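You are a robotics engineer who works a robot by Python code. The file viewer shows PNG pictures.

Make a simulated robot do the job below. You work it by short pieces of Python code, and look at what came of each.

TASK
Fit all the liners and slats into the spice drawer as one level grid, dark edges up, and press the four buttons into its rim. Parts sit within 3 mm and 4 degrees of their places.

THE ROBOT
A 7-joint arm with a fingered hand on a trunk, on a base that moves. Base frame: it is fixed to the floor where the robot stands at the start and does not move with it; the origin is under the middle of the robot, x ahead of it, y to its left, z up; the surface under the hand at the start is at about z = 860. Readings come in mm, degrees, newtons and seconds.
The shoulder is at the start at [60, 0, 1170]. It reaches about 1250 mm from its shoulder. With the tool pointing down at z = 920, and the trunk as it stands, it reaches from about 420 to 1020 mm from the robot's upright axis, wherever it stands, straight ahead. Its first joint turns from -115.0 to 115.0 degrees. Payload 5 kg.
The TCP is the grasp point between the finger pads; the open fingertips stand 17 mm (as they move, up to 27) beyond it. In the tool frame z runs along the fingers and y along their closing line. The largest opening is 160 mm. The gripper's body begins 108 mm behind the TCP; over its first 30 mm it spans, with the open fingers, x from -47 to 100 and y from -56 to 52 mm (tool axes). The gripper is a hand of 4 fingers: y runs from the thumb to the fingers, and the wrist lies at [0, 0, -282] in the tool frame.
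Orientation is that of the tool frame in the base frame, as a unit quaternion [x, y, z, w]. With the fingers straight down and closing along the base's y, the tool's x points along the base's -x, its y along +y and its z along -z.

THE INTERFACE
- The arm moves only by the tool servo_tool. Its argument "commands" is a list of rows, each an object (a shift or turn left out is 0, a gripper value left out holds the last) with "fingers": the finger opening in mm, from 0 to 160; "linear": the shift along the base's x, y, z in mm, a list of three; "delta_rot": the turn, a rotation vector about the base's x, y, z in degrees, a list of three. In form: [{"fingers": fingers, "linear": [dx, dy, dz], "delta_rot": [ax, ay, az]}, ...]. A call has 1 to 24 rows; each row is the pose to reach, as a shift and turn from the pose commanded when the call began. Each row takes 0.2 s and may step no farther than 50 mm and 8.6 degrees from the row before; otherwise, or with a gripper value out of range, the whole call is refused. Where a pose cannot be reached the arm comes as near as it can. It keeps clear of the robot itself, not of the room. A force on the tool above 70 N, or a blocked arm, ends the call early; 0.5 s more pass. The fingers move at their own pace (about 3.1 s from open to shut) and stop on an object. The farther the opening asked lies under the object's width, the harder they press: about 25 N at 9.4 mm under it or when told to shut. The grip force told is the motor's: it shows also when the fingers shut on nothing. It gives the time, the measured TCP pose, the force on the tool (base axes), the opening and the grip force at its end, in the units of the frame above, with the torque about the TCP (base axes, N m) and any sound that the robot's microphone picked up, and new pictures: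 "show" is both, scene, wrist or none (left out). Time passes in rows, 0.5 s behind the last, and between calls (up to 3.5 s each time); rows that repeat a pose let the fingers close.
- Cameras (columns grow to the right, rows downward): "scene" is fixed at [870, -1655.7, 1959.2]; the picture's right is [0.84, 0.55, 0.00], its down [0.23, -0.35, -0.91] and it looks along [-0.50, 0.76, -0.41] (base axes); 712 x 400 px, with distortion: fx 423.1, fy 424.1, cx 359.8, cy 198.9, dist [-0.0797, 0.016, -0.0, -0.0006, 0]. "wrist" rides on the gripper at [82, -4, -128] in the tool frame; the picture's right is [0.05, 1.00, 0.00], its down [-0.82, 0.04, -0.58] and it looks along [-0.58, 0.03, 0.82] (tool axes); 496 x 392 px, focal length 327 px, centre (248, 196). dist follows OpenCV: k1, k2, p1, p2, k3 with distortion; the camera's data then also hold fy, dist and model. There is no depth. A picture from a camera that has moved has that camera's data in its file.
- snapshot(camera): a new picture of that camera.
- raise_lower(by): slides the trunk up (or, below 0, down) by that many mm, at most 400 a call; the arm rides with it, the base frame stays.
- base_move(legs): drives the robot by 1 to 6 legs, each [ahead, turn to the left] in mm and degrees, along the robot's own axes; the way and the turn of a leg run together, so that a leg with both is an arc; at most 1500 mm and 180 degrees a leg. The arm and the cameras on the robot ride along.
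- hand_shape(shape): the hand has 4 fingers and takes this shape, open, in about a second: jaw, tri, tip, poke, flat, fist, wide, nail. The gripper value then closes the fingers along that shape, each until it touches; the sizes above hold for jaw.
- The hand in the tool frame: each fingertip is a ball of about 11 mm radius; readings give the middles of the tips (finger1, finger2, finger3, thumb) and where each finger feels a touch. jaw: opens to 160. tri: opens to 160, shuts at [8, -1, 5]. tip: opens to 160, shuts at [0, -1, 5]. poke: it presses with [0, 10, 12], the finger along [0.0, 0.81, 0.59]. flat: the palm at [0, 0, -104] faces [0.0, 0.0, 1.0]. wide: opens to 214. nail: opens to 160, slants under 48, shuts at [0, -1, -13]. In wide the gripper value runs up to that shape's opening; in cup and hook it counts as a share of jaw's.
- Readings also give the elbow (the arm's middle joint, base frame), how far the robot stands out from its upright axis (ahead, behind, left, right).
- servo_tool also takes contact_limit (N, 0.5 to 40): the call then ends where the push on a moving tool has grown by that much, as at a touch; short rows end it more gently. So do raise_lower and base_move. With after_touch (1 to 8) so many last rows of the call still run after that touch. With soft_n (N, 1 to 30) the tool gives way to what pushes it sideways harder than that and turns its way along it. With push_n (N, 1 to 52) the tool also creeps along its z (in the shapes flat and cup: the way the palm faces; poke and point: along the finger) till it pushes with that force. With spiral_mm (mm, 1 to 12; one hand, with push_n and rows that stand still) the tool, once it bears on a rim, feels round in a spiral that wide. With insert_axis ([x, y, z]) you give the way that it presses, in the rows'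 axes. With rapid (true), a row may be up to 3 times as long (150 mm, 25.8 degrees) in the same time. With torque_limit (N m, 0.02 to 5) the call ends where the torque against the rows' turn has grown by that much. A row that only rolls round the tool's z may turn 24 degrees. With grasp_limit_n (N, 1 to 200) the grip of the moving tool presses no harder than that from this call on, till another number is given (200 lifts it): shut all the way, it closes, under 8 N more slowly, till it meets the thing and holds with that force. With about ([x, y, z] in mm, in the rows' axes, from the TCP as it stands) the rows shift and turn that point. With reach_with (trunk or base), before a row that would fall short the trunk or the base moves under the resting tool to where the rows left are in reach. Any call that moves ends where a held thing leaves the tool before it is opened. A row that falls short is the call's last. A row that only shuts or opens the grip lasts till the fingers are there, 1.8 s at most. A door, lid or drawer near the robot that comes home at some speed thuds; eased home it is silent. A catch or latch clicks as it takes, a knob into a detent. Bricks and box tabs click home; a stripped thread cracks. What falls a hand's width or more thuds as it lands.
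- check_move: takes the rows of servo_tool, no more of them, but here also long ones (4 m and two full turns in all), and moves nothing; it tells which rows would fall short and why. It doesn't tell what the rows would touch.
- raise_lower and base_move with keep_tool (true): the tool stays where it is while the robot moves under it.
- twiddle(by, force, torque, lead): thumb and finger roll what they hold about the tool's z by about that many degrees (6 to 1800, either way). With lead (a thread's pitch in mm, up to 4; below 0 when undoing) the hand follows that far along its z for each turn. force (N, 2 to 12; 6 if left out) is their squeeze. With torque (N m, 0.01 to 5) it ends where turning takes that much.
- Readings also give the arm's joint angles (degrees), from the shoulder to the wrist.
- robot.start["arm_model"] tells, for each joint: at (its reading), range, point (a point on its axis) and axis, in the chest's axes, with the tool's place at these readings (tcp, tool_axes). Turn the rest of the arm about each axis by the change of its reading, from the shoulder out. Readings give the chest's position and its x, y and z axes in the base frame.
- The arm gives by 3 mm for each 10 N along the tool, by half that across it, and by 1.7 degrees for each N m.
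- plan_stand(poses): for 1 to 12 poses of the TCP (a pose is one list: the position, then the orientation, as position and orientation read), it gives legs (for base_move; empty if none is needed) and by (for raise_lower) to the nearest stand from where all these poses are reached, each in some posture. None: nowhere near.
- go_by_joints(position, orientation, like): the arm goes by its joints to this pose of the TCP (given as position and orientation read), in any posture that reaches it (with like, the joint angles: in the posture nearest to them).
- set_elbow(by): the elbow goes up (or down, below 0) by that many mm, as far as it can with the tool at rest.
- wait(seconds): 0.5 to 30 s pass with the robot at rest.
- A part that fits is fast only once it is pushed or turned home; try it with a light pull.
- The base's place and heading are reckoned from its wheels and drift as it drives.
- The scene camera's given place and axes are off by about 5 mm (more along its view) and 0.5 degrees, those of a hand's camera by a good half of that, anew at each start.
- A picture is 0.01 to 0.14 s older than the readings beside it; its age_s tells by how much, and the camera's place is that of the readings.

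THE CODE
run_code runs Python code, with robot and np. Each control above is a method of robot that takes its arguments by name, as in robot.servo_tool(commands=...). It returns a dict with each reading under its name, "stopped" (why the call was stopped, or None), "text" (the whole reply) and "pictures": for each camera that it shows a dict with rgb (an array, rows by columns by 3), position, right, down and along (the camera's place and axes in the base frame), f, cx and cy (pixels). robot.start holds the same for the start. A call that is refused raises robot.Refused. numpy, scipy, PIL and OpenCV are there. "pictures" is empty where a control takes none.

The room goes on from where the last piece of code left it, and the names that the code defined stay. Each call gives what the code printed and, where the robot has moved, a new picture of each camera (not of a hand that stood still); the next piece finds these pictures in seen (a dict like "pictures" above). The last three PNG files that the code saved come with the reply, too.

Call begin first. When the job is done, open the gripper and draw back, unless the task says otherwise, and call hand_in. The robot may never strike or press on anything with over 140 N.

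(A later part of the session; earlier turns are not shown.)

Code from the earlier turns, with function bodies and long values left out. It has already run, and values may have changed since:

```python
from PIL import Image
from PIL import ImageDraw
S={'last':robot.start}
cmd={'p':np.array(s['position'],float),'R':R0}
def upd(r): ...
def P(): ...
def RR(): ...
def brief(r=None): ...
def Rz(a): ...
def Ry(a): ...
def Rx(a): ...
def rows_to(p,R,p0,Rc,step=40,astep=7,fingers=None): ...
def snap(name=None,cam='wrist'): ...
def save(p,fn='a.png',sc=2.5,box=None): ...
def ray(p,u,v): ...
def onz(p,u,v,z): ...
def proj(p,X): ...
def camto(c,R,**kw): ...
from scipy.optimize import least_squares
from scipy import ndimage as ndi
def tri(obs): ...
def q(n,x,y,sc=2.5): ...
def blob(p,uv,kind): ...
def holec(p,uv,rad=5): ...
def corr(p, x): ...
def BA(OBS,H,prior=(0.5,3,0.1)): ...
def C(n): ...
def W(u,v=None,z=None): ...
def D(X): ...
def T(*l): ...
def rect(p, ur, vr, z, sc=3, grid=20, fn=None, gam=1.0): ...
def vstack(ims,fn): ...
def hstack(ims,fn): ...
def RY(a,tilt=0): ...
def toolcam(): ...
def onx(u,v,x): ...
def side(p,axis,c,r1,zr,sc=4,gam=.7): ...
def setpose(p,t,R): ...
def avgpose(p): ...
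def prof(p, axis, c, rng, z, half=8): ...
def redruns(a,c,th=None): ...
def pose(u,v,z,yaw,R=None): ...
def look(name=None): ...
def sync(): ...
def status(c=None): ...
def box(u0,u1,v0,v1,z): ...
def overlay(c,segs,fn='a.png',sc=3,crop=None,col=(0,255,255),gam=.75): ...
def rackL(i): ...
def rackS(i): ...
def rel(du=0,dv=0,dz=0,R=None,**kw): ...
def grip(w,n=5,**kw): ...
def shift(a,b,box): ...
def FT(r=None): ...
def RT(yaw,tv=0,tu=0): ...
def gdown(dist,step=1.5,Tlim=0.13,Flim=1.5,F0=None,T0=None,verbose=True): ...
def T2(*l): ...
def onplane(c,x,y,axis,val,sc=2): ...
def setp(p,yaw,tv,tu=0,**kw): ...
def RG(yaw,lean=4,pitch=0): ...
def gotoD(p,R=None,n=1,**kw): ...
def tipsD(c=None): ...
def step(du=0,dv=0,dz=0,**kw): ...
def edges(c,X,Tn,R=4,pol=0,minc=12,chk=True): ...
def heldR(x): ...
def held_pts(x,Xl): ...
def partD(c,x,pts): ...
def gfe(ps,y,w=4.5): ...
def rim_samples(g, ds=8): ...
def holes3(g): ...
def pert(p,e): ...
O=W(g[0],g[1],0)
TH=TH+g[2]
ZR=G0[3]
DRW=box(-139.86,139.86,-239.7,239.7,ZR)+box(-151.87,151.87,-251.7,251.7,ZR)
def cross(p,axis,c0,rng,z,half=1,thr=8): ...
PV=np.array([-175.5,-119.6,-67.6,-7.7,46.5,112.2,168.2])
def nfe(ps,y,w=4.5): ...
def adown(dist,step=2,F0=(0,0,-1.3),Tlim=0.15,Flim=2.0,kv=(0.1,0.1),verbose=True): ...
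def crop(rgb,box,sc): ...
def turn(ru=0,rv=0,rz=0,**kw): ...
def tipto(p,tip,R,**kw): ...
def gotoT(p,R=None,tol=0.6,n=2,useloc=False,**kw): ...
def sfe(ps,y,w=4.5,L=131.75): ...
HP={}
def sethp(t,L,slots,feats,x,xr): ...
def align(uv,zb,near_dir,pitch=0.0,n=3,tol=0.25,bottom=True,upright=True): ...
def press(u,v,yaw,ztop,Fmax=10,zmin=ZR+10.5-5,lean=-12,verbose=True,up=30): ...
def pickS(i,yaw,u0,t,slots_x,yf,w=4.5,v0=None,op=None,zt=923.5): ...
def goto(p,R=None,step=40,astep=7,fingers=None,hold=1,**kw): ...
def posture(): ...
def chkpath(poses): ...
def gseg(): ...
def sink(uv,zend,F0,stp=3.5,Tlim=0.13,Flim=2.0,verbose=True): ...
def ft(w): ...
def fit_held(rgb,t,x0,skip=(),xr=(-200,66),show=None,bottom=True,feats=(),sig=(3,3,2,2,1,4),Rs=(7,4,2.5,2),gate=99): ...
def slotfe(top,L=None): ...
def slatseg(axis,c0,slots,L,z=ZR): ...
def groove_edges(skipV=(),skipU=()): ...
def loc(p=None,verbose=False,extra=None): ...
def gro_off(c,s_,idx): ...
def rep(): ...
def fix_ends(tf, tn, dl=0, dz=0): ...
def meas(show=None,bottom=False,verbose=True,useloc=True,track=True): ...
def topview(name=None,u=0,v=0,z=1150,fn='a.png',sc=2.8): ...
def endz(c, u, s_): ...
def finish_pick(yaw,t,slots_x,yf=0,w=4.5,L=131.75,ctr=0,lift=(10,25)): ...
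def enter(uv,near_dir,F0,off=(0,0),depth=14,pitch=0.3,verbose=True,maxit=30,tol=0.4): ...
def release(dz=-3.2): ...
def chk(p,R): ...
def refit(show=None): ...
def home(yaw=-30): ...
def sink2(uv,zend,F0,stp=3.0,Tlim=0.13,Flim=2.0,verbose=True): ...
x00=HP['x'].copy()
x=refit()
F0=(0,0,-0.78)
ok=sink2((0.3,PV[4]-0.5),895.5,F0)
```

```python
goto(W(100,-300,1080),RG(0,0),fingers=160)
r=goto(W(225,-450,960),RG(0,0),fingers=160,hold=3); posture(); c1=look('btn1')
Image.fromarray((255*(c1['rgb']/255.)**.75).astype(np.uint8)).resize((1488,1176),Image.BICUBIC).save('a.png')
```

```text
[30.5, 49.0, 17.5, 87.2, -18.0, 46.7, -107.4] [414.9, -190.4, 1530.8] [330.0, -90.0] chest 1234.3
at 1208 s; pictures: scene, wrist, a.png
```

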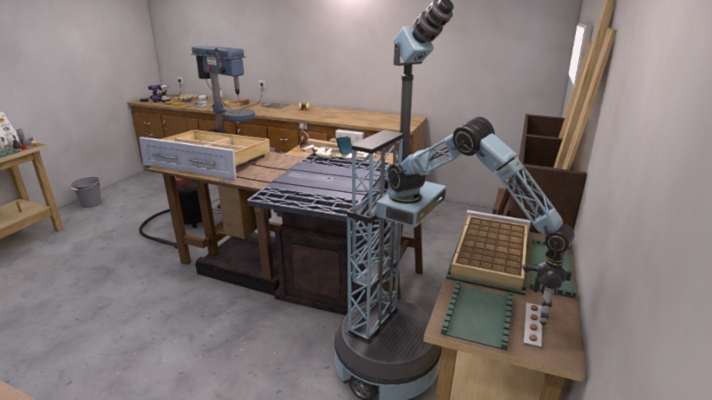

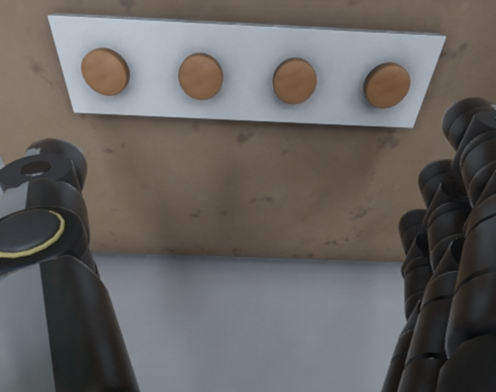

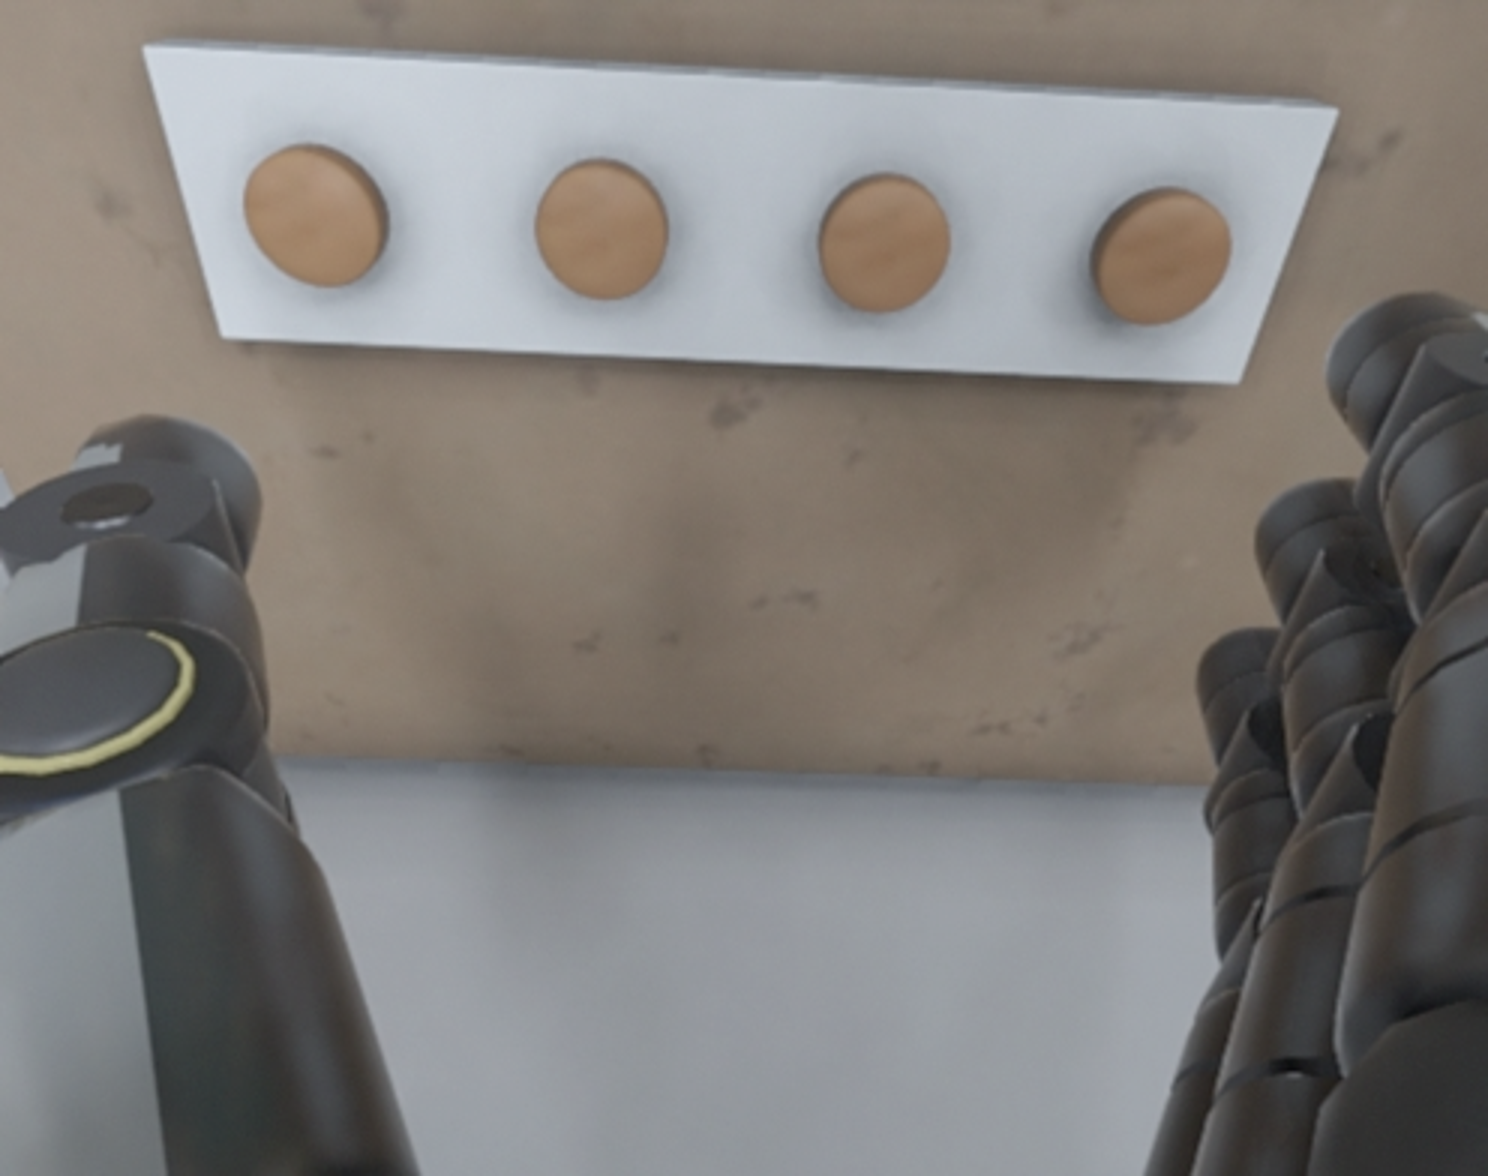

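```python
r=goto(W(190,-450,990),RY(0,-25),fingers=160); posture()
print(chk([165,-450,940],RY(0,-55))[:300])
r=goto(W(165,-450,975),RY(0,-55),fingers=160); posture(); r=goto(W(165,-450,940),hold=3,step=10,contact_limit=5); print(r['stopped']); c2=look('btn2'); print(D(c2['position']))
Image.fromarray((255*(c2['rgb']/255.)**.75).astype(np.uint8)).crop((60,80,440,240)).resize((1520,640),Image.BICUBIC).save('a.png')
```

```text
[49.8, 41.4, 30.5, 108.6, -13.6, 14.9, -118.1] [307.1, -257.1, 1582.8] [360.0, -100.0] chest 1234.3
every row is in reach
fingertips at the last pose, as now bent (base frame): [[689.0, -174.0, 913.0], [706.0, -171.0, 937.0], [723.0, -168.0, 962.0], [740.0, -351.0, 938.0]]
[76.8, 58.3, 50.3, 122.5, -26.7, -18.0, -128.7] [190.9, -419.1, 1473.1] [250.0, -170.0] chest 1233.8
None
[  15.92 -455.4   946.38]
at 1213 s; pictures: scene, wrist, a.png
```

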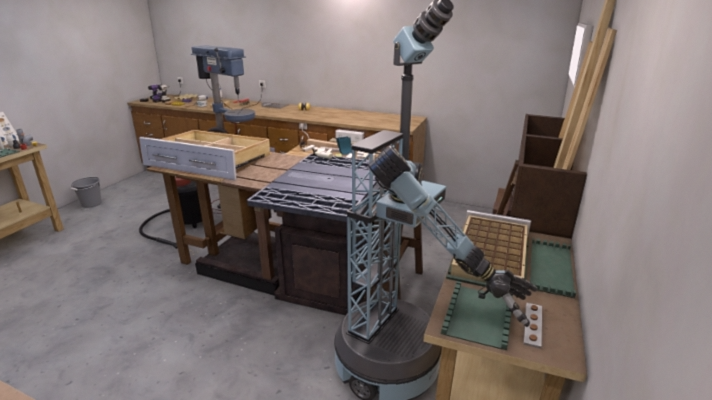

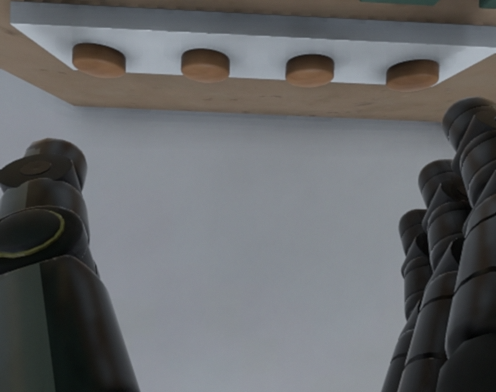

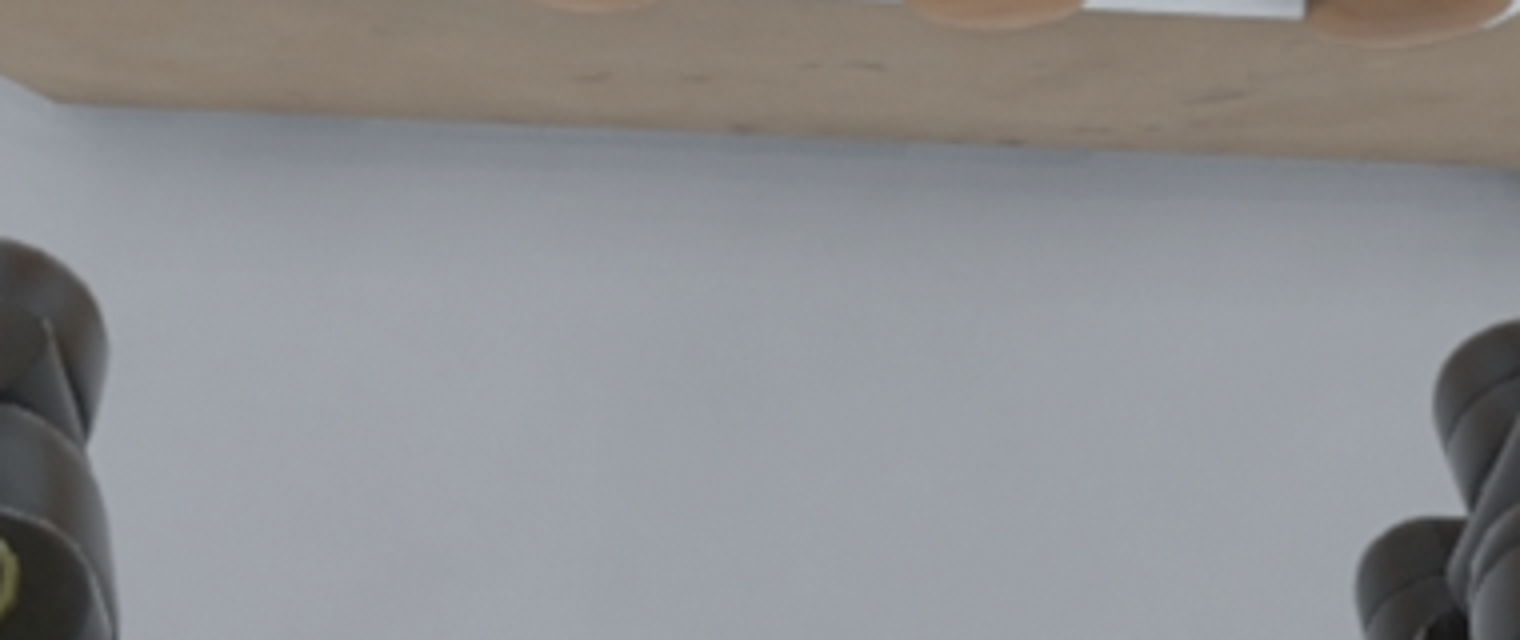

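```python
Image.fromarray((255*(c2['rgb']/255.)**.7).astype(np.uint8)).crop((150,0,360,110)).resize((1470,770),Image.BICUBIC).save('a.png')
r=goto(W(165,-450,985),step=15); r=goto(W(200,-450,1000),RY(0,0)); posture()
def capmask(c):
    im=c['rgb'].astype(float); return im
def capcontour(c,X,rad=17):
    # subpixel contour of the orange blob (red-blue) near X
    im=c['rgb'].astype(float); g=(im[...,0]-im[...,2])/(im.sum(2)+30)*3
    uv=proj(c,X); rp=c['f']*rad/((X-c['position'])@c['along'])*1.3; pts=[]
    for a in np.linspace(0,2*np.pi,72,endpoint=False):
        rr=np.arange(3,rp,0.1); d=np.array([np.cos(a),np.sin(a)])
        pr=ndi.map_coordinates(g,[uv[1]+rr*d[1],uv[0]+rr*d[0]],order=1,mode='nearest')
        gr=-ndi.gaussian_filter1d(pr,7,order=1); k=gr.argmax()
        if gr[k]*10>0.08 and 5<k<len(rr)-5: pts.append(uv+rr[k]*d)
    return np.array(pts)
from scipy.spatial import ConvexHull
def hulldist(c,Xs,pts):
    uv=proj(c,Xs); h=ConvexHull(uv); return (pts@h.equations[:,:2].T+h.equations[:,2]).max(1)
def cyl(u,v,z0,z1,r):
    a=np.linspace(0,2*np.pi,90,endpoint=False)
    return np.concatenate([Rz(TH).apply(np.stack([u+r*np.cos(a),v+r*np.sin(a),np.full(90,z)],1))+O for z in (z0,z1)])
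BT=[]
for (px,py) in [(104,71),(200,76),(295,81),(387,85)]:
    X=onplane(c1,px,py,'z',880,sc=1); Xw=W(X)
    p1=capcontour(c1,Xw); p2=capcontour(c2,Xw)
    def res(z):
        Xs=cyl(*z); return np.concatenate([hulldist(c1,Xs,p1),hulldist(c2,Xs,p2)])
    s=least_squares(res,[X[0],X[1],875,885,13.5],loss='soft_l1',f_scale=0.4); print(s.x,len(p1),len(p2),np.std(s.fun)); BT.append(s.x)
BT=np.array(BT)
```

```text
[32.2, 44.6, 17.7, 90.2, -16.6, 47.6, -109.4] [388.5, -192.0, 1563.3] [330.0, -90.0] chest 1234.2
[ 205.97 -538.99  871.79  879.39   13.32] 72 40 0.6918175967034305
[ 205.93 -478.86  871.94  879.13   13.42] 72 40 0.837838110995516
[ 206.11 -418.58  872.13  877.79   13.62] 72 40 0.9469359254637733
[ 206.1  -358.1   872.16  877.05   13.72] 72 39 0.8969075106427296
at 1217 s; pictures: scene, wrist, a.png
```

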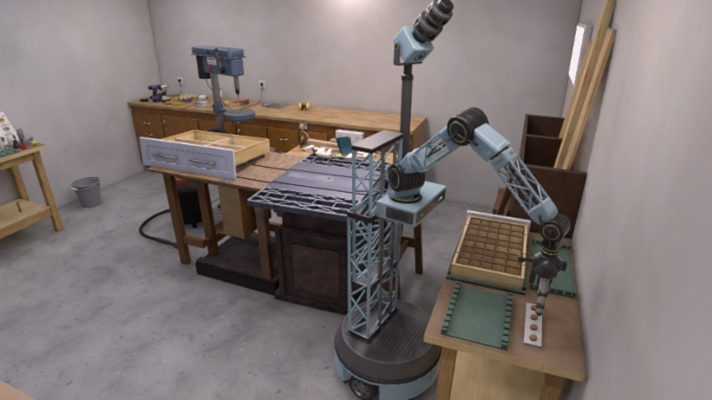

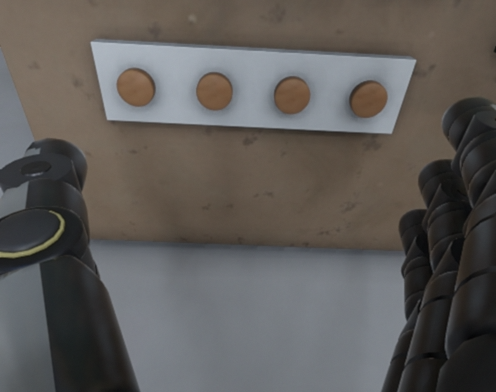

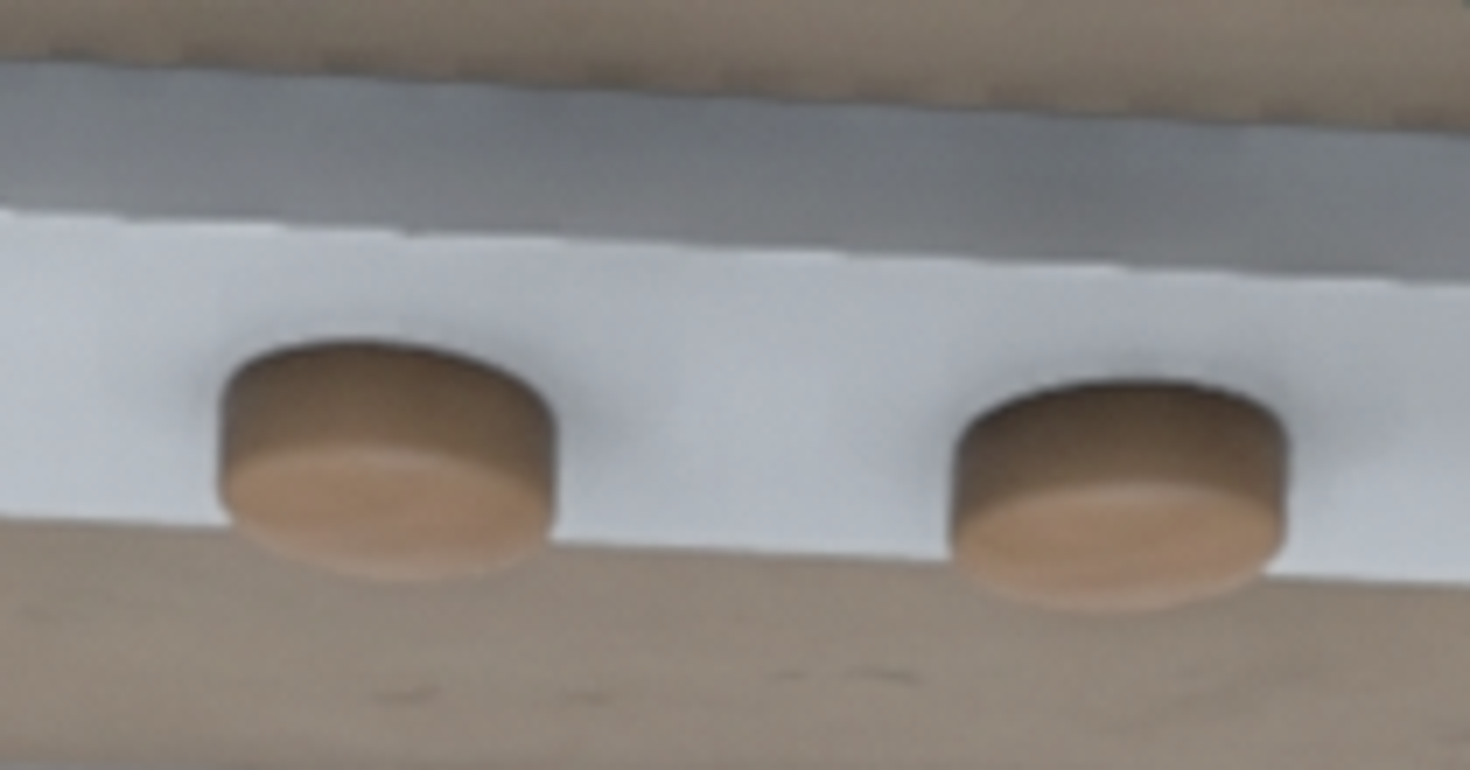

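```python
r=upd(robot.hand_shape(shape='nail')); print(r['text'])
for w in (60,48,37,26,15):
    r=grip(w,6)
    while abs(r['grip_width']-w)>2.5: r=grip(w,4)
    print(w,r['grip_width'],r['fingertips'])
    if w in (37,26): c=look(); Image.fromarray((255*(c['rgb']/255.)**.7).astype(np.uint8)).resize((992,784),Image.BICUBIC).save('a.png' if w==37 else 'b.png')
```

```text
t: 1217.8
position: [753.6, -254.5, 1000.6]
orientation: [-0.098, 0.995, 0.0, 0.004]
contact_force: [0.3, 0.4, -0.1]
ft_torque: [0.02, 0.04, -0.02]
grip_width: 159.9
grasp_force: 0.0
shape: nail
fingertips: [[30.1, 121.4, -11.3], [0.2, 91.2, 6.4], [-29.6, 120.3, -11.1], [0.1, -92.7, 3.3]]
joint angles: [32.2, 44.5, 17.7, 90.2, -16.6, 47.6, -109.4]
elbow: [387.3, -191.6, 1561.2]
trunk travel left (down, up): [-589.0, 401.0]
robot x, y, heading: [1.3, -2.6, 0.1]
stands out: [811.0, 310.0, 350.0, 363.0]
chest position: [0.4, 0.5, 1234.2]
chest axes: [[1.0, 0.0, -0.0001], [0.0, 1.0, 0.0001], [0.0001, -0.0001, 1.0]]
60 59.8 [[29.7, 125.7, -14.7], [-0.2, 39.6, -3.0], [-30.3, 124.4, -15.9], [0.1, -43.5, -5.6]]
48 49.0 [[29.7, 125.7, -14.7], [0.2, 34.1, -10.7], [-29.6, 121.5, -12.6], [0.0, -37.2, -13.8]]
37 37.2 [[30.2, 123.7, -13.4], [-0.9, 28.4, -11.4], [-30.0, 124.3, -15.3], [0.1, -32.7, -14.1]]
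26 25.8 [[30.3, 122.4, -11.6], [-0.1, 23.9, -11.2], [-30.0, 124.3, -15.3], [0.0, -26.7, -13.9]]
15 15.1 [[30.1, 123.8, -15.2], [0.2, 18.0, -12.2], [-30.3, 123.5, -15.3], [0.8, -20.0, -13.9]]
at 1230 s; pictures: scene, wrist, a.png, b.png
```

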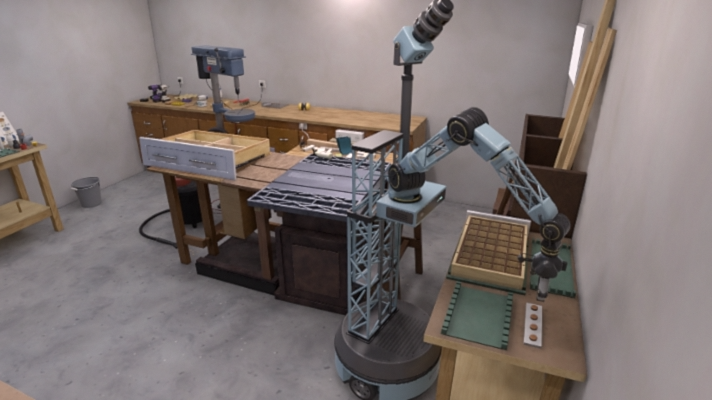

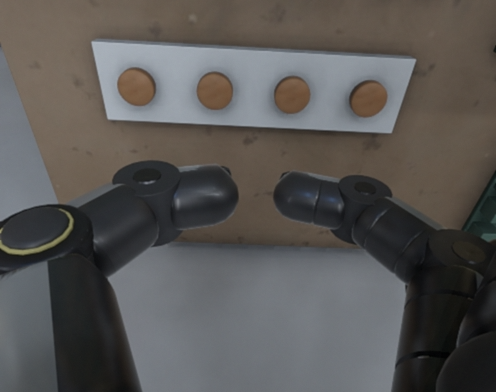

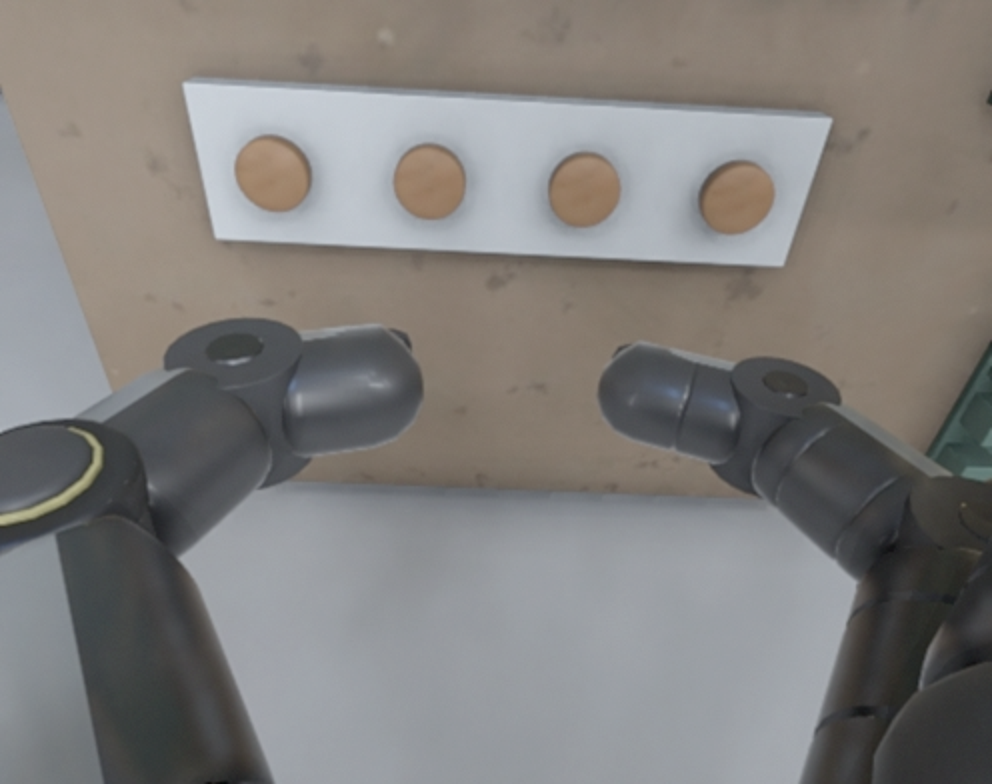

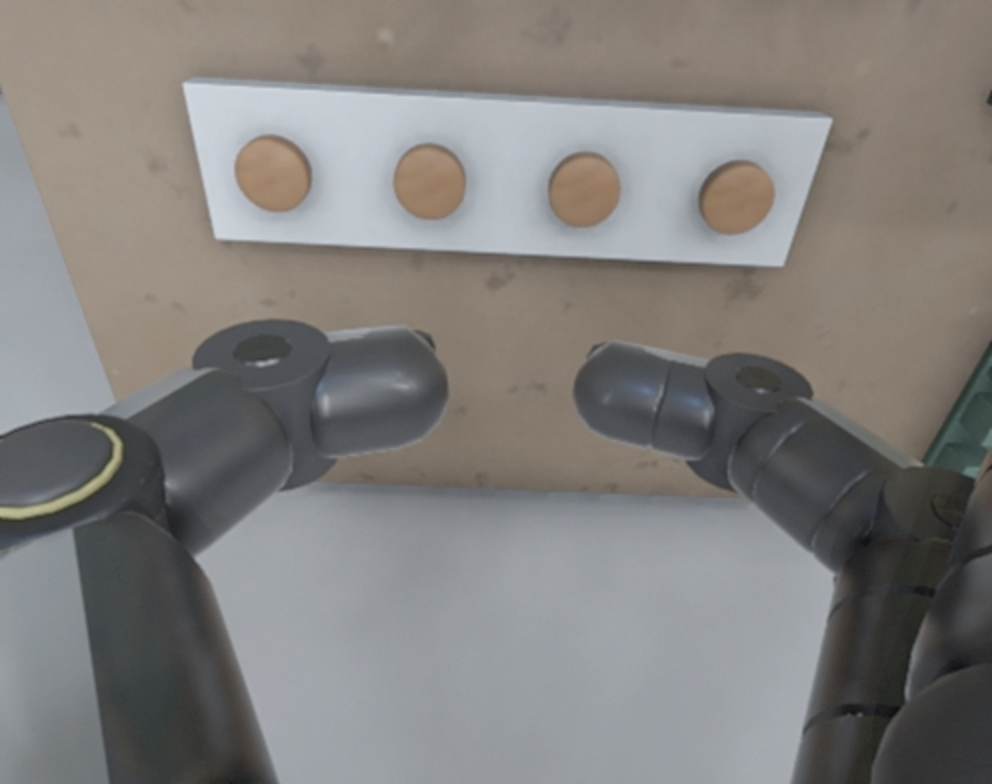

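```python
ZH=872.0; RC=13.3; HC=8.6
def capshape(r=RC):
    a=np.linspace(0,2*np.pi,90,endpoint=False)
    return np.concatenate([np.stack([rr*np.cos(a),rr*np.sin(a),np.full(90,z)],1) for rr,z in ((r,0),(r,HC-0.5),(r-0.6,HC+0.2),(r*0.5,HC+1.0))])
def capfit(c,X0,free_r=True,free_z=False,show=None):
    X0=np.array(X0,float)
    for it in range(2):
        p1=capcontour(c,W(X0+[0,0,5]))
        def mk(z): return Rz(TH).apply(capshape(z[2])+[z[0],z[1],z[3]])+O
        def res(z): return np.concatenate([hulldist(c,mk(z),p1),[(z[2]-RC)/(0.5 if free_r else 0.01),(z[3]-X0[2])/(3 if free_z else 0.01)]])
        s=least_squares(res,[X0[0],X0[1],RC,X0[2]],loss='cauchy',f_scale=0.5); X0[:2]=s.x[:2]
    good=np.abs(s.fun[:-2])<0.8
    if show:
        uv=proj(c,W(X0+[0,0,5])); sc=8; x0,y0=int(uv[0])-55,int(uv[1])-50
        im=Image.fromarray((255*(c['rgb']/255.)**.7).astype(np.uint8)).crop((x0,y0,x0+110,y0+100)).resize((110*sc,100*sc),Image.BICUBIC); d=ImageDraw.Draw(im)
        for m,g in zip((p1-[x0,y0]+.5)*sc,good): d.ellipse([m[0]-2,m[1]-2,m[0]+2,m[1]+2],fill=(0,255,0) if g else (255,0,0))
        for m in (proj(c,mk(s.x))-[x0,y0]+.5)*sc: d.ellipse([m[0]-1,m[1]-1,m[0]+1,m[1]+1],fill=(0,255,255))
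        im.save(show)
    return s.x,int(good.sum()),len(p1)
R=RG(-90,0)
goto(W(206,-400,980),R,fingers=37); r=goto(W(206.5,-358.3,915),R,fingers=37,hold=3); posture()
while abs(S['last']['grip_width']-37)>2: r=grip(37,4)
c=look(); print(D(c['t_'])); print(capfit(c,[206,-358.3,ZH],show='a.png'))
print(capfit(c,[206,-418.6,ZH]))
```

```text
[10.9, 47.0, -3.7, 97.1, 4.6, 35.8, -28.2] [445.5, -74.6, 1542.6] [240.0, -190.0] chest 1234.6
[ 208.71 -359.29  913.75]
(array([ 205.15, -359.58,   13.1 ,  872.  ]), 63, 72)
(array([ 205.18, -419.25,   12.81,  872.  ]), 67, 72)
at 1234 s; pictures: scene, wrist, a.png
```

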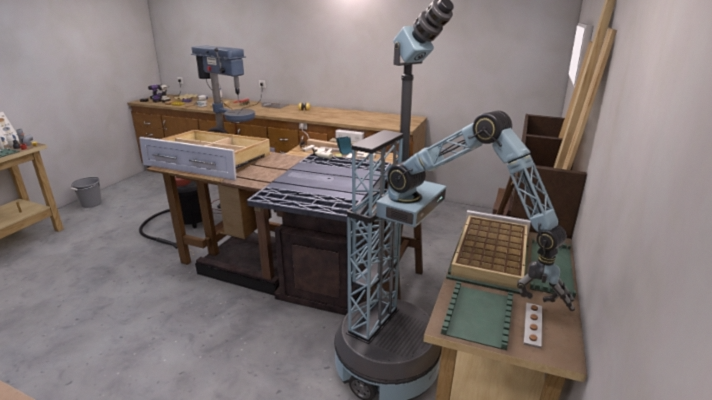

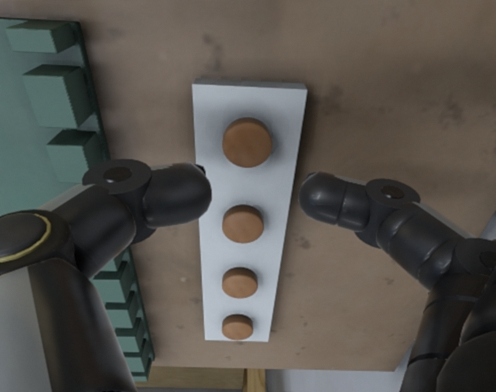

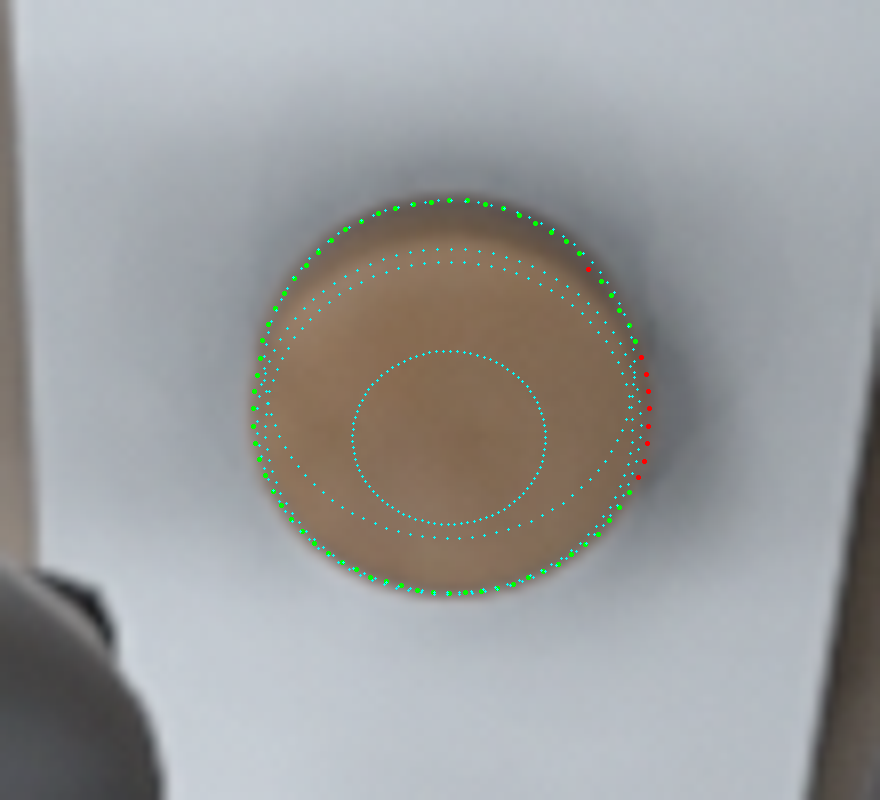

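```python
def over(X,z,n=3,tol=0.45):
    X=np.array(X,float)
    for i in range(n+1):
        c=look(); f,g,nn=capfit(c,X); t=D(c['t_']); e=np.array([f[0]+0.6-t[0],f[1]-t[1],z-t[2]]); print(' cap',f,g,nn,'tcp',t,'e',e)
        if i==n or (np.abs(e[:2]).max()<tol and abs(e[2])<1.2): break
        k=1.0 if i==0 else 0.7
        r=rel(e[0]*k,e[1]*k,e[2],hold=2,step=8)
    return f
f=over([205.3,-359.6,ZH],890,n=1); f=over([205.3,-359.6,ZH],879,n=3); c=look(); capfit(c,[205.3,-359.6,ZH],show='a.png'); print(FT(),tipsD(c))
```

```text
cap [ 205.14 -359.59   13.09  872.  ] 61 72 tcp [ 208.71 -359.29  913.75] e [ -2.96  -0.29 -23.75]
 cap [ 206.18 -359.17   13.22  872.  ] 64 72 tcp [ 206.79 -358.06  890.85] e [-0.   -1.11 -0.85]
 cap [ 206.19 -359.16   13.23  872.  ] 64 72 tcp [ 206.79 -358.06  890.85] e [  0.    -1.1  -11.85]
 cap [ 205.04 -359.94   13.25  872.  ] 63 72 tcp [ 205.08 -360.15  880.83] e [ 0.56  0.22 -1.83]
 cap [ 205.25 -359.86   13.24  872.  ] 62 72 tcp [ 206.32 -359.86  878.5 ] e [-0.47  0.    0.5 ]
 cap [ 204.92 -359.84   13.24  872.  ] 60 72 tcp [ 205.25 -360.25  878.34] e [0.26 0.41 0.66]
(array([-0.01,  0.02,  0.32]), array([ 0.01,  0.01, -0.02])) [[ 329.69 -331.42  892.89]
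 [ 234.33 -360.3   889.9 ]
 [ 328.65 -390.81  893.94]
 [ 173.62 -359.36  892.37]]
at 1238 s; pictures: scene, wrist, a.png
```

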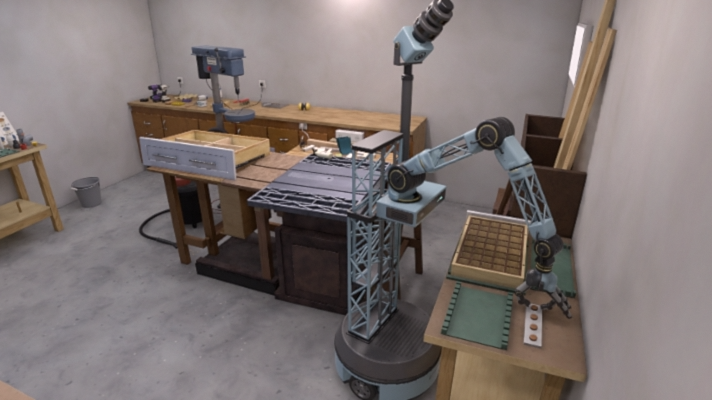

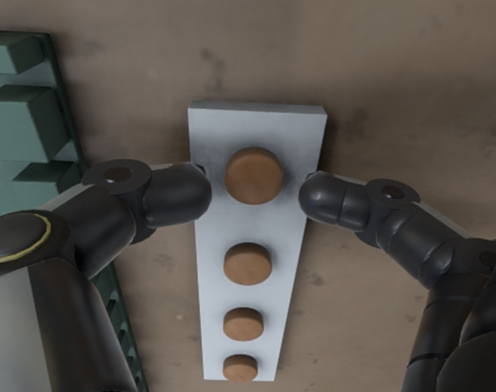

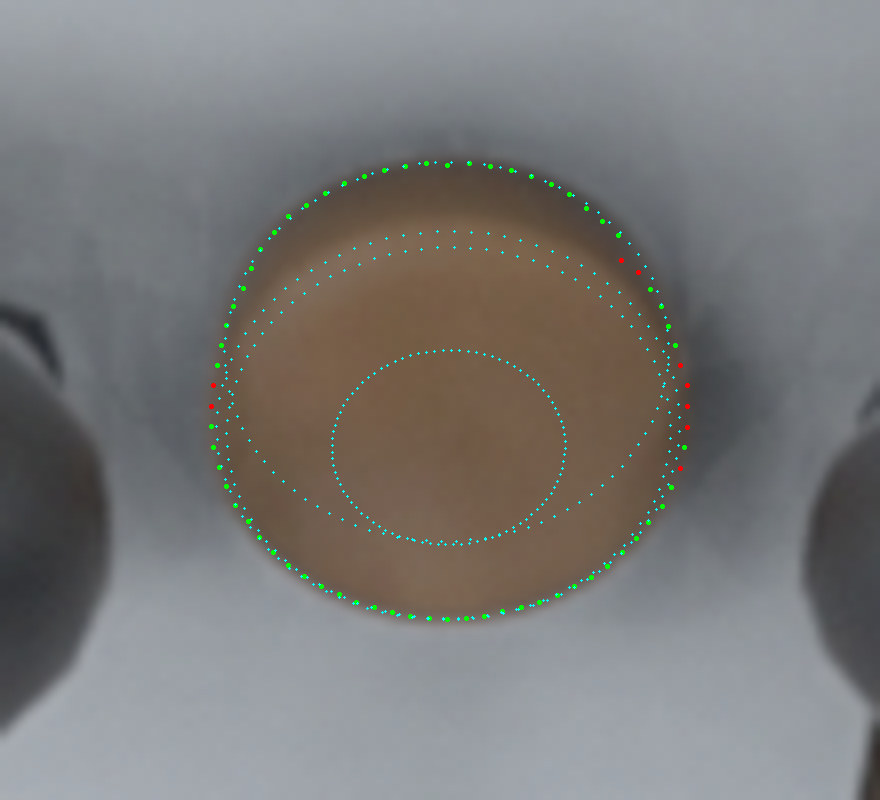

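```python
RC=13.5; HC=7.6
r=upd(robot.servo_tool(commands=[{'fingers':37}]*8,push_n=3)); c=status(); print(r['text'][-500:])
```

```text
D [ 206.09 -360.15  870.91] cmdD [ 203.6  -359.54  878.07] yaw,rx,ry [-90.08   0.01  -0.15] F [-0.51  0.51  0.3 ] T [-0.03 -0.05  0.02] w 36.5 g 0.0 stop None {'mean force': [-0.1, -0.09, -0.24]}
_force: 0.0
shape: nail
fingertips: [[29.1, 124.4, -14.3], [0.0, 29.1, -11.5], [-30.3, 123.5, -15.3], [0.8, -31.6, -14.1]]
joint angles: [11.4, 50.6, -3.2, 96.9, 4.6, 32.4, -28.6]
elbow: [465.5, -83.2, 1519.2]
joints allow a turn about the tool's z of: [240.0, -190.0]
trunk travel left (down, up): [-589.0, 401.0]
robot x, y, heading: [1.3, -2.6, 0.1]
stands out: [883.0, 310.0, 350.0, 350.0]
chest position: [0.6, -0.8, 1234.6]
chest axes: [[1.0, 0.0, -0.0001], [0.0, 1.0, 0.0], [0.0001, 0.0, 1.0]]
at 1240 s; pictures: scene, wrist
```

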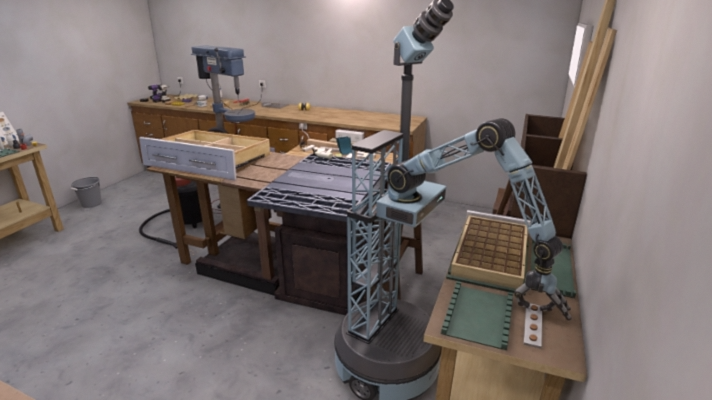

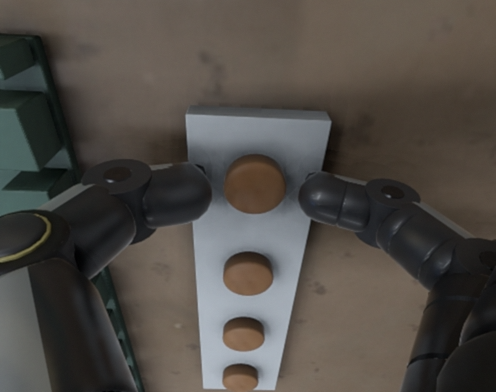

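```python
r=upd(robot.servo_tool(commands=[{'fingers':37}]*6,push_n=3)); c=status(); print(tipsD(c)); print(capfit(c,[205.3,-359.6,ZH],free_z=True))
```

```text
D [ 205.63 -359.87  869.73] cmdD [ 203.6  -359.54  878.07] yaw,rx,ry [-90.13  -0.07  -0.07] F [ 0.02 -0.41  4.2 ] T [ 0.05  0.01 -0.01] w 37.3 g 0.0 stop None {'mean force': [-0.36, 0.22, 2.46], 'touch': [None, [1.6, 22.9, -0.9], None, [0.3, -29.9, -1.0]]}
[[ 330.08 -331.04  884.14]
 [ 234.72 -359.92  881.26]
 [ 329.04 -390.44  885.21]
 [ 174.02 -358.98  883.79]]
(array([ 205.81, -359.95,   13.59,  872.18]), 68, 72)
at 1241 s; pictures: scene, wrist
```

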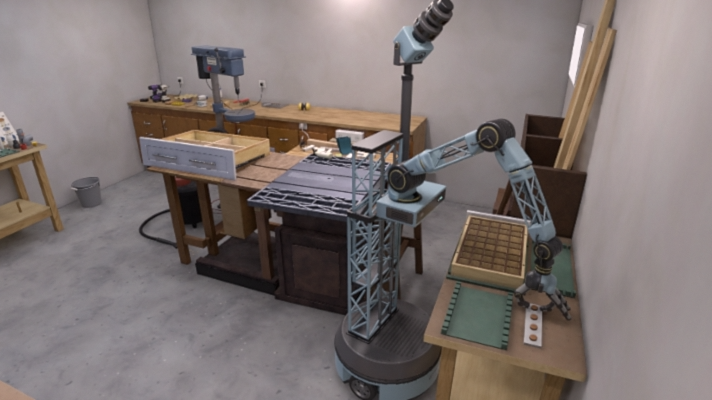

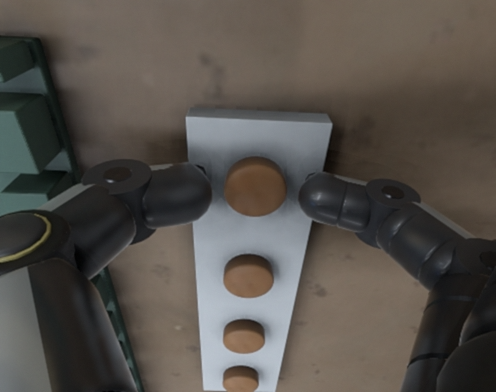

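```python
r=upd(robot.servo_tool(commands=[{'fingers':0}]*8,push_n=3,grasp_limit_n=5)); c=status(); print(r['fingertips']); print(capfit(c,[205.3,-359.6,ZH],free_z=True,show='a.png'))
```

```text
D [ 205.01 -359.7   868.92] cmdD [ 203.6  -359.54  878.07] yaw,rx,ry [-90.08  -0.1   -0.03] F [0.31 0.55 2.8 ] T [-0.01 -0.06 -0.03] w 24.8 g 5.1 stop None {'mean force': [-0.01, -0.02, 2.86], 'touch': [None, [0.0, 13.2, -12.2], [-30.4, 104.9, 9.2], [0.4, -19.2, -9.5]]}
[[29.7, 105.9, -1.5], [-0.7, 21.4, -11.9], [-29.5, 104.9, 0.7], [0.3, -25.9, -14.2]]
(array([ 204.26, -359.39,   13.46,  872.69]), 53, 68)
at 1243 s; pictures: scene, wrist, a.png
```

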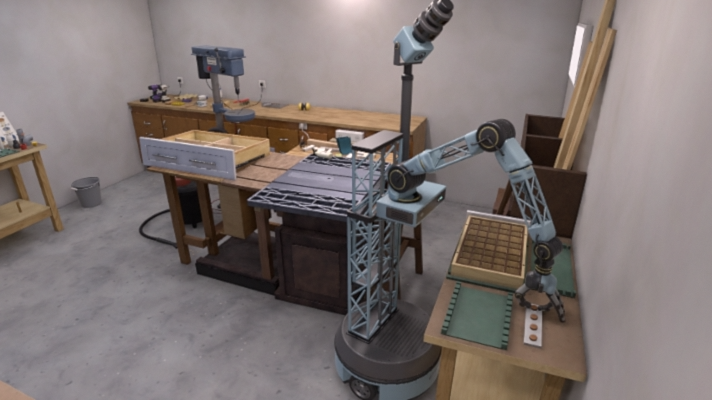

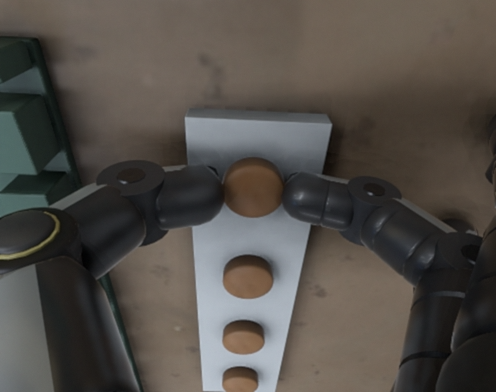

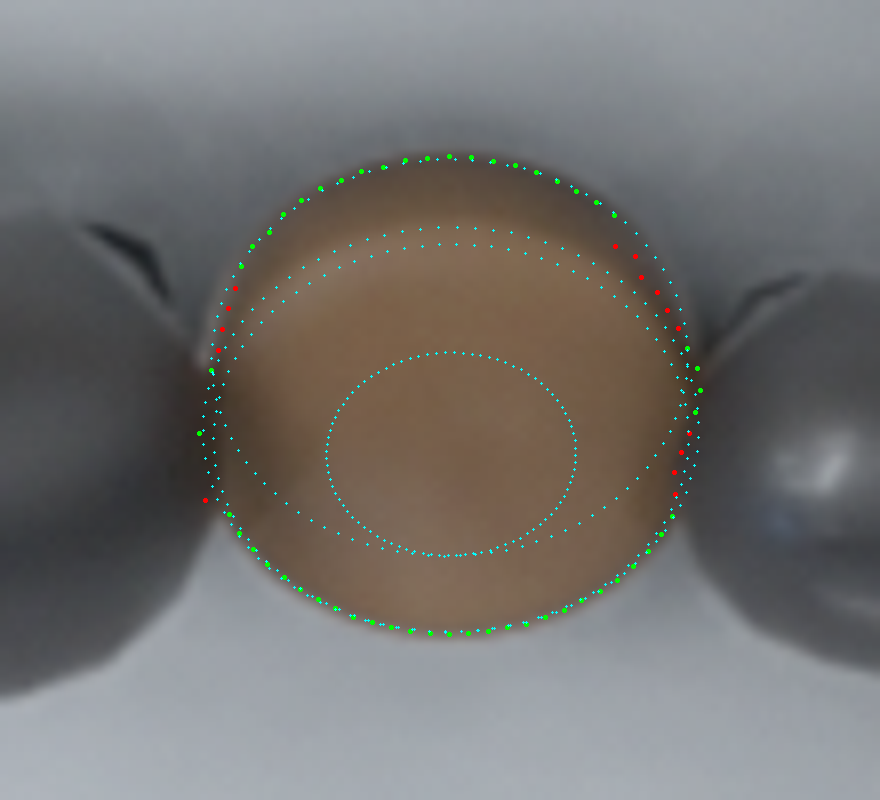

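```python
cmd['p']=P()
for dz in (3,3,4,8):
    step(0,0,dz,step=4); c=look(); t=D(c['t_']); print(S['last']['grasp_force'],S['last']['fingertips'],S['last'].get('touch')); print(capfit(c,[t[0]-0.7,t[1]+0.3,t[2]+3],free_z=True,show='a.png'),t)
```

```text
-> [ 206.79 -358.55  870.7 ] F [ 1.02 -0.09  0.45] T [-0.   -0.07 -0.02] w 24.1 
5.0 [[29.9, 101.2, 2.4], [-0.7, 21.4, -11.9], [-29.9, 102.2, 2.0], [0.3, -25.9, -14.2]] [[30.0, 100.4, 11.2], [-1.2, 13.1, -12.8], None, [-0.2, -15.4, -12.2]]
(array([ 205.25, -358.08,   13.43,  874.7 ]), 55, 67) [ 205.93 -358.65  870.69]
-> [ 205.44 -360.22  872.8 ] F [-0.2  -0.06 -0.05] T [ 0.01 -0.02  0.  ] w 24.1 
5.4 [[29.7, 99.1, 2.1], [-0.7, 21.4, -11.9], [-30.4, 100.6, 1.9], [0.3, -25.9, -14.2]] [None, [0.3, 13.0, -12.5], None, [0.3, -15.2, -11.6]]
(array([ 204.8 , -359.56,   13.44,  876.99]), 53, 65) [ 205.63 -360.33  873.  ]
-> [ 206.06 -359.12  877.3 ] F [ 0.24 -0.08  0.03] T [-0.03 -0.04  0.  ] w 24.1 
5.0 [[29.7, 99.1, 2.1], [-0.7, 21.4, -11.9], [-30.4, 100.6, 1.9], [0.3, -25.9, -14.2]] [None, [-0.2, 12.9, -11.7], None, [-0.3, -14.5, -11.8]]
(array([ 205.14, -358.57,   13.44,  881.34]), 54, 67) [ 205.96 -359.48  877.24]
-> [ 205.5  -359.42  886.2 ] F [ 0.36 -0.15 -0.18] T [ 0.    0.02 -0.01] w 24.1 
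5.1 [[29.7, 99.1, 2.1], [-0.7, 21.4, -11.9], [-30.4, 100.6, 1.9], [0.3, -25.9, -14.2]] [None, [-0.7, 13.4, -12.4], None, [-0.4, -14.7, -12.4]]
(array([ 204.43, -358.62,   13.41,  889.93]), 56, 66) [ 205.26 -359.33  886.04]
at 1247 s; pictures: scene, wrist, a.png
```

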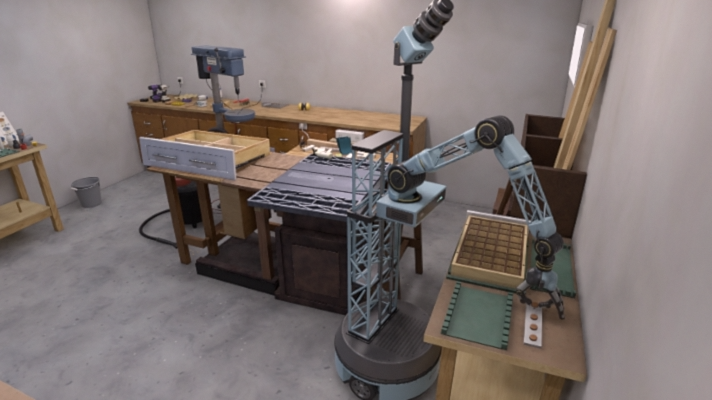

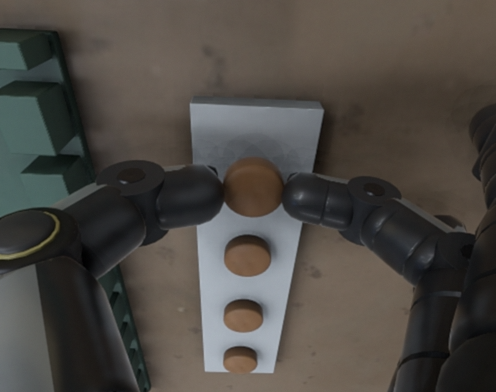

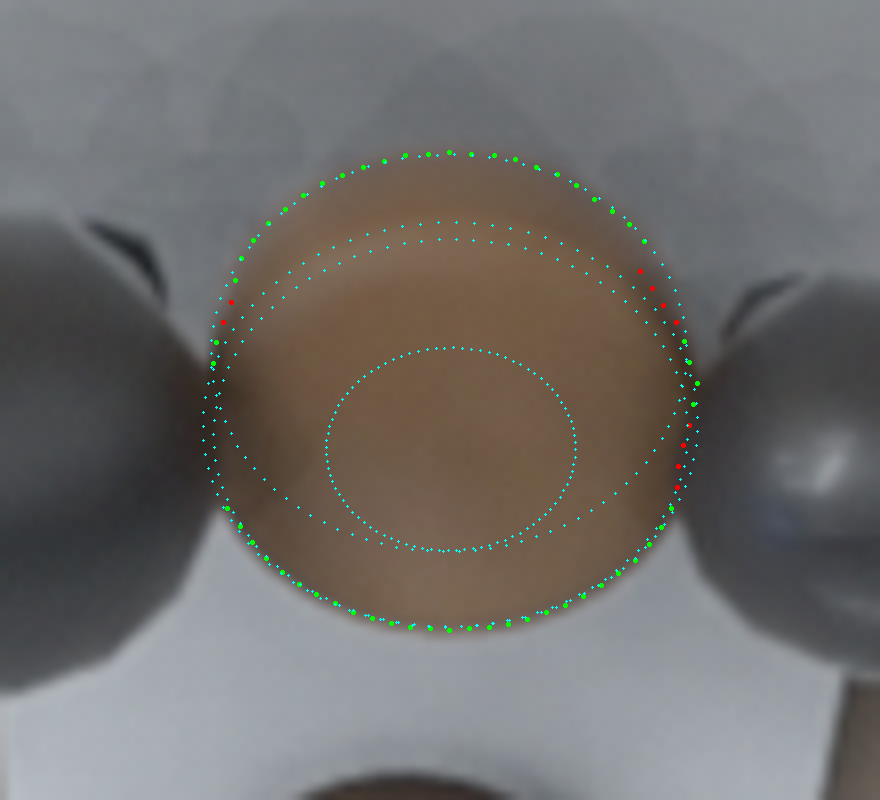

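```python
step(0,0,14,step=7); step(0,-12,14,step=7,hold=3); c=look(); t=D(c['t_']); print(capfit(c,[t[0]-0.7,t[1]+0.3,t[2]+3],free_z=True),t, S['last']['grip_width'],S['last'].get('touch'))
rect(c,(180,232),(-385,-335),871,sc=14,grid=5,fn='a.png',gam=.7)
print(cross(c,'u',-359.7,(195,216),871),cross(c,'v',205.3,(-370,-349),871))
```

```text
-> [ 205.38 -359.5   899.1 ] F [-0.04 -0.16  0.41] T [-0.01  0.    0.01] w 24.1 
-> [ 205.68 -371.28  914.5 ] F [ 0.2   0.17 -0.33] T [0.02 0.05 0.01] w 24.1 
(array([ 204.72, -370.6 ,   13.28,  917.72]), 46, 72) [ 205.47 -370.89  914.57] 24.1 [None, [0.7, 13.0, -11.7], None, [-0.2, -15.4, -12.0]]
[202.5 206.8 209.3] [-362.4 -358.1 -355.7]
at 1249 s; pictures: scene, wrist, a.png
```

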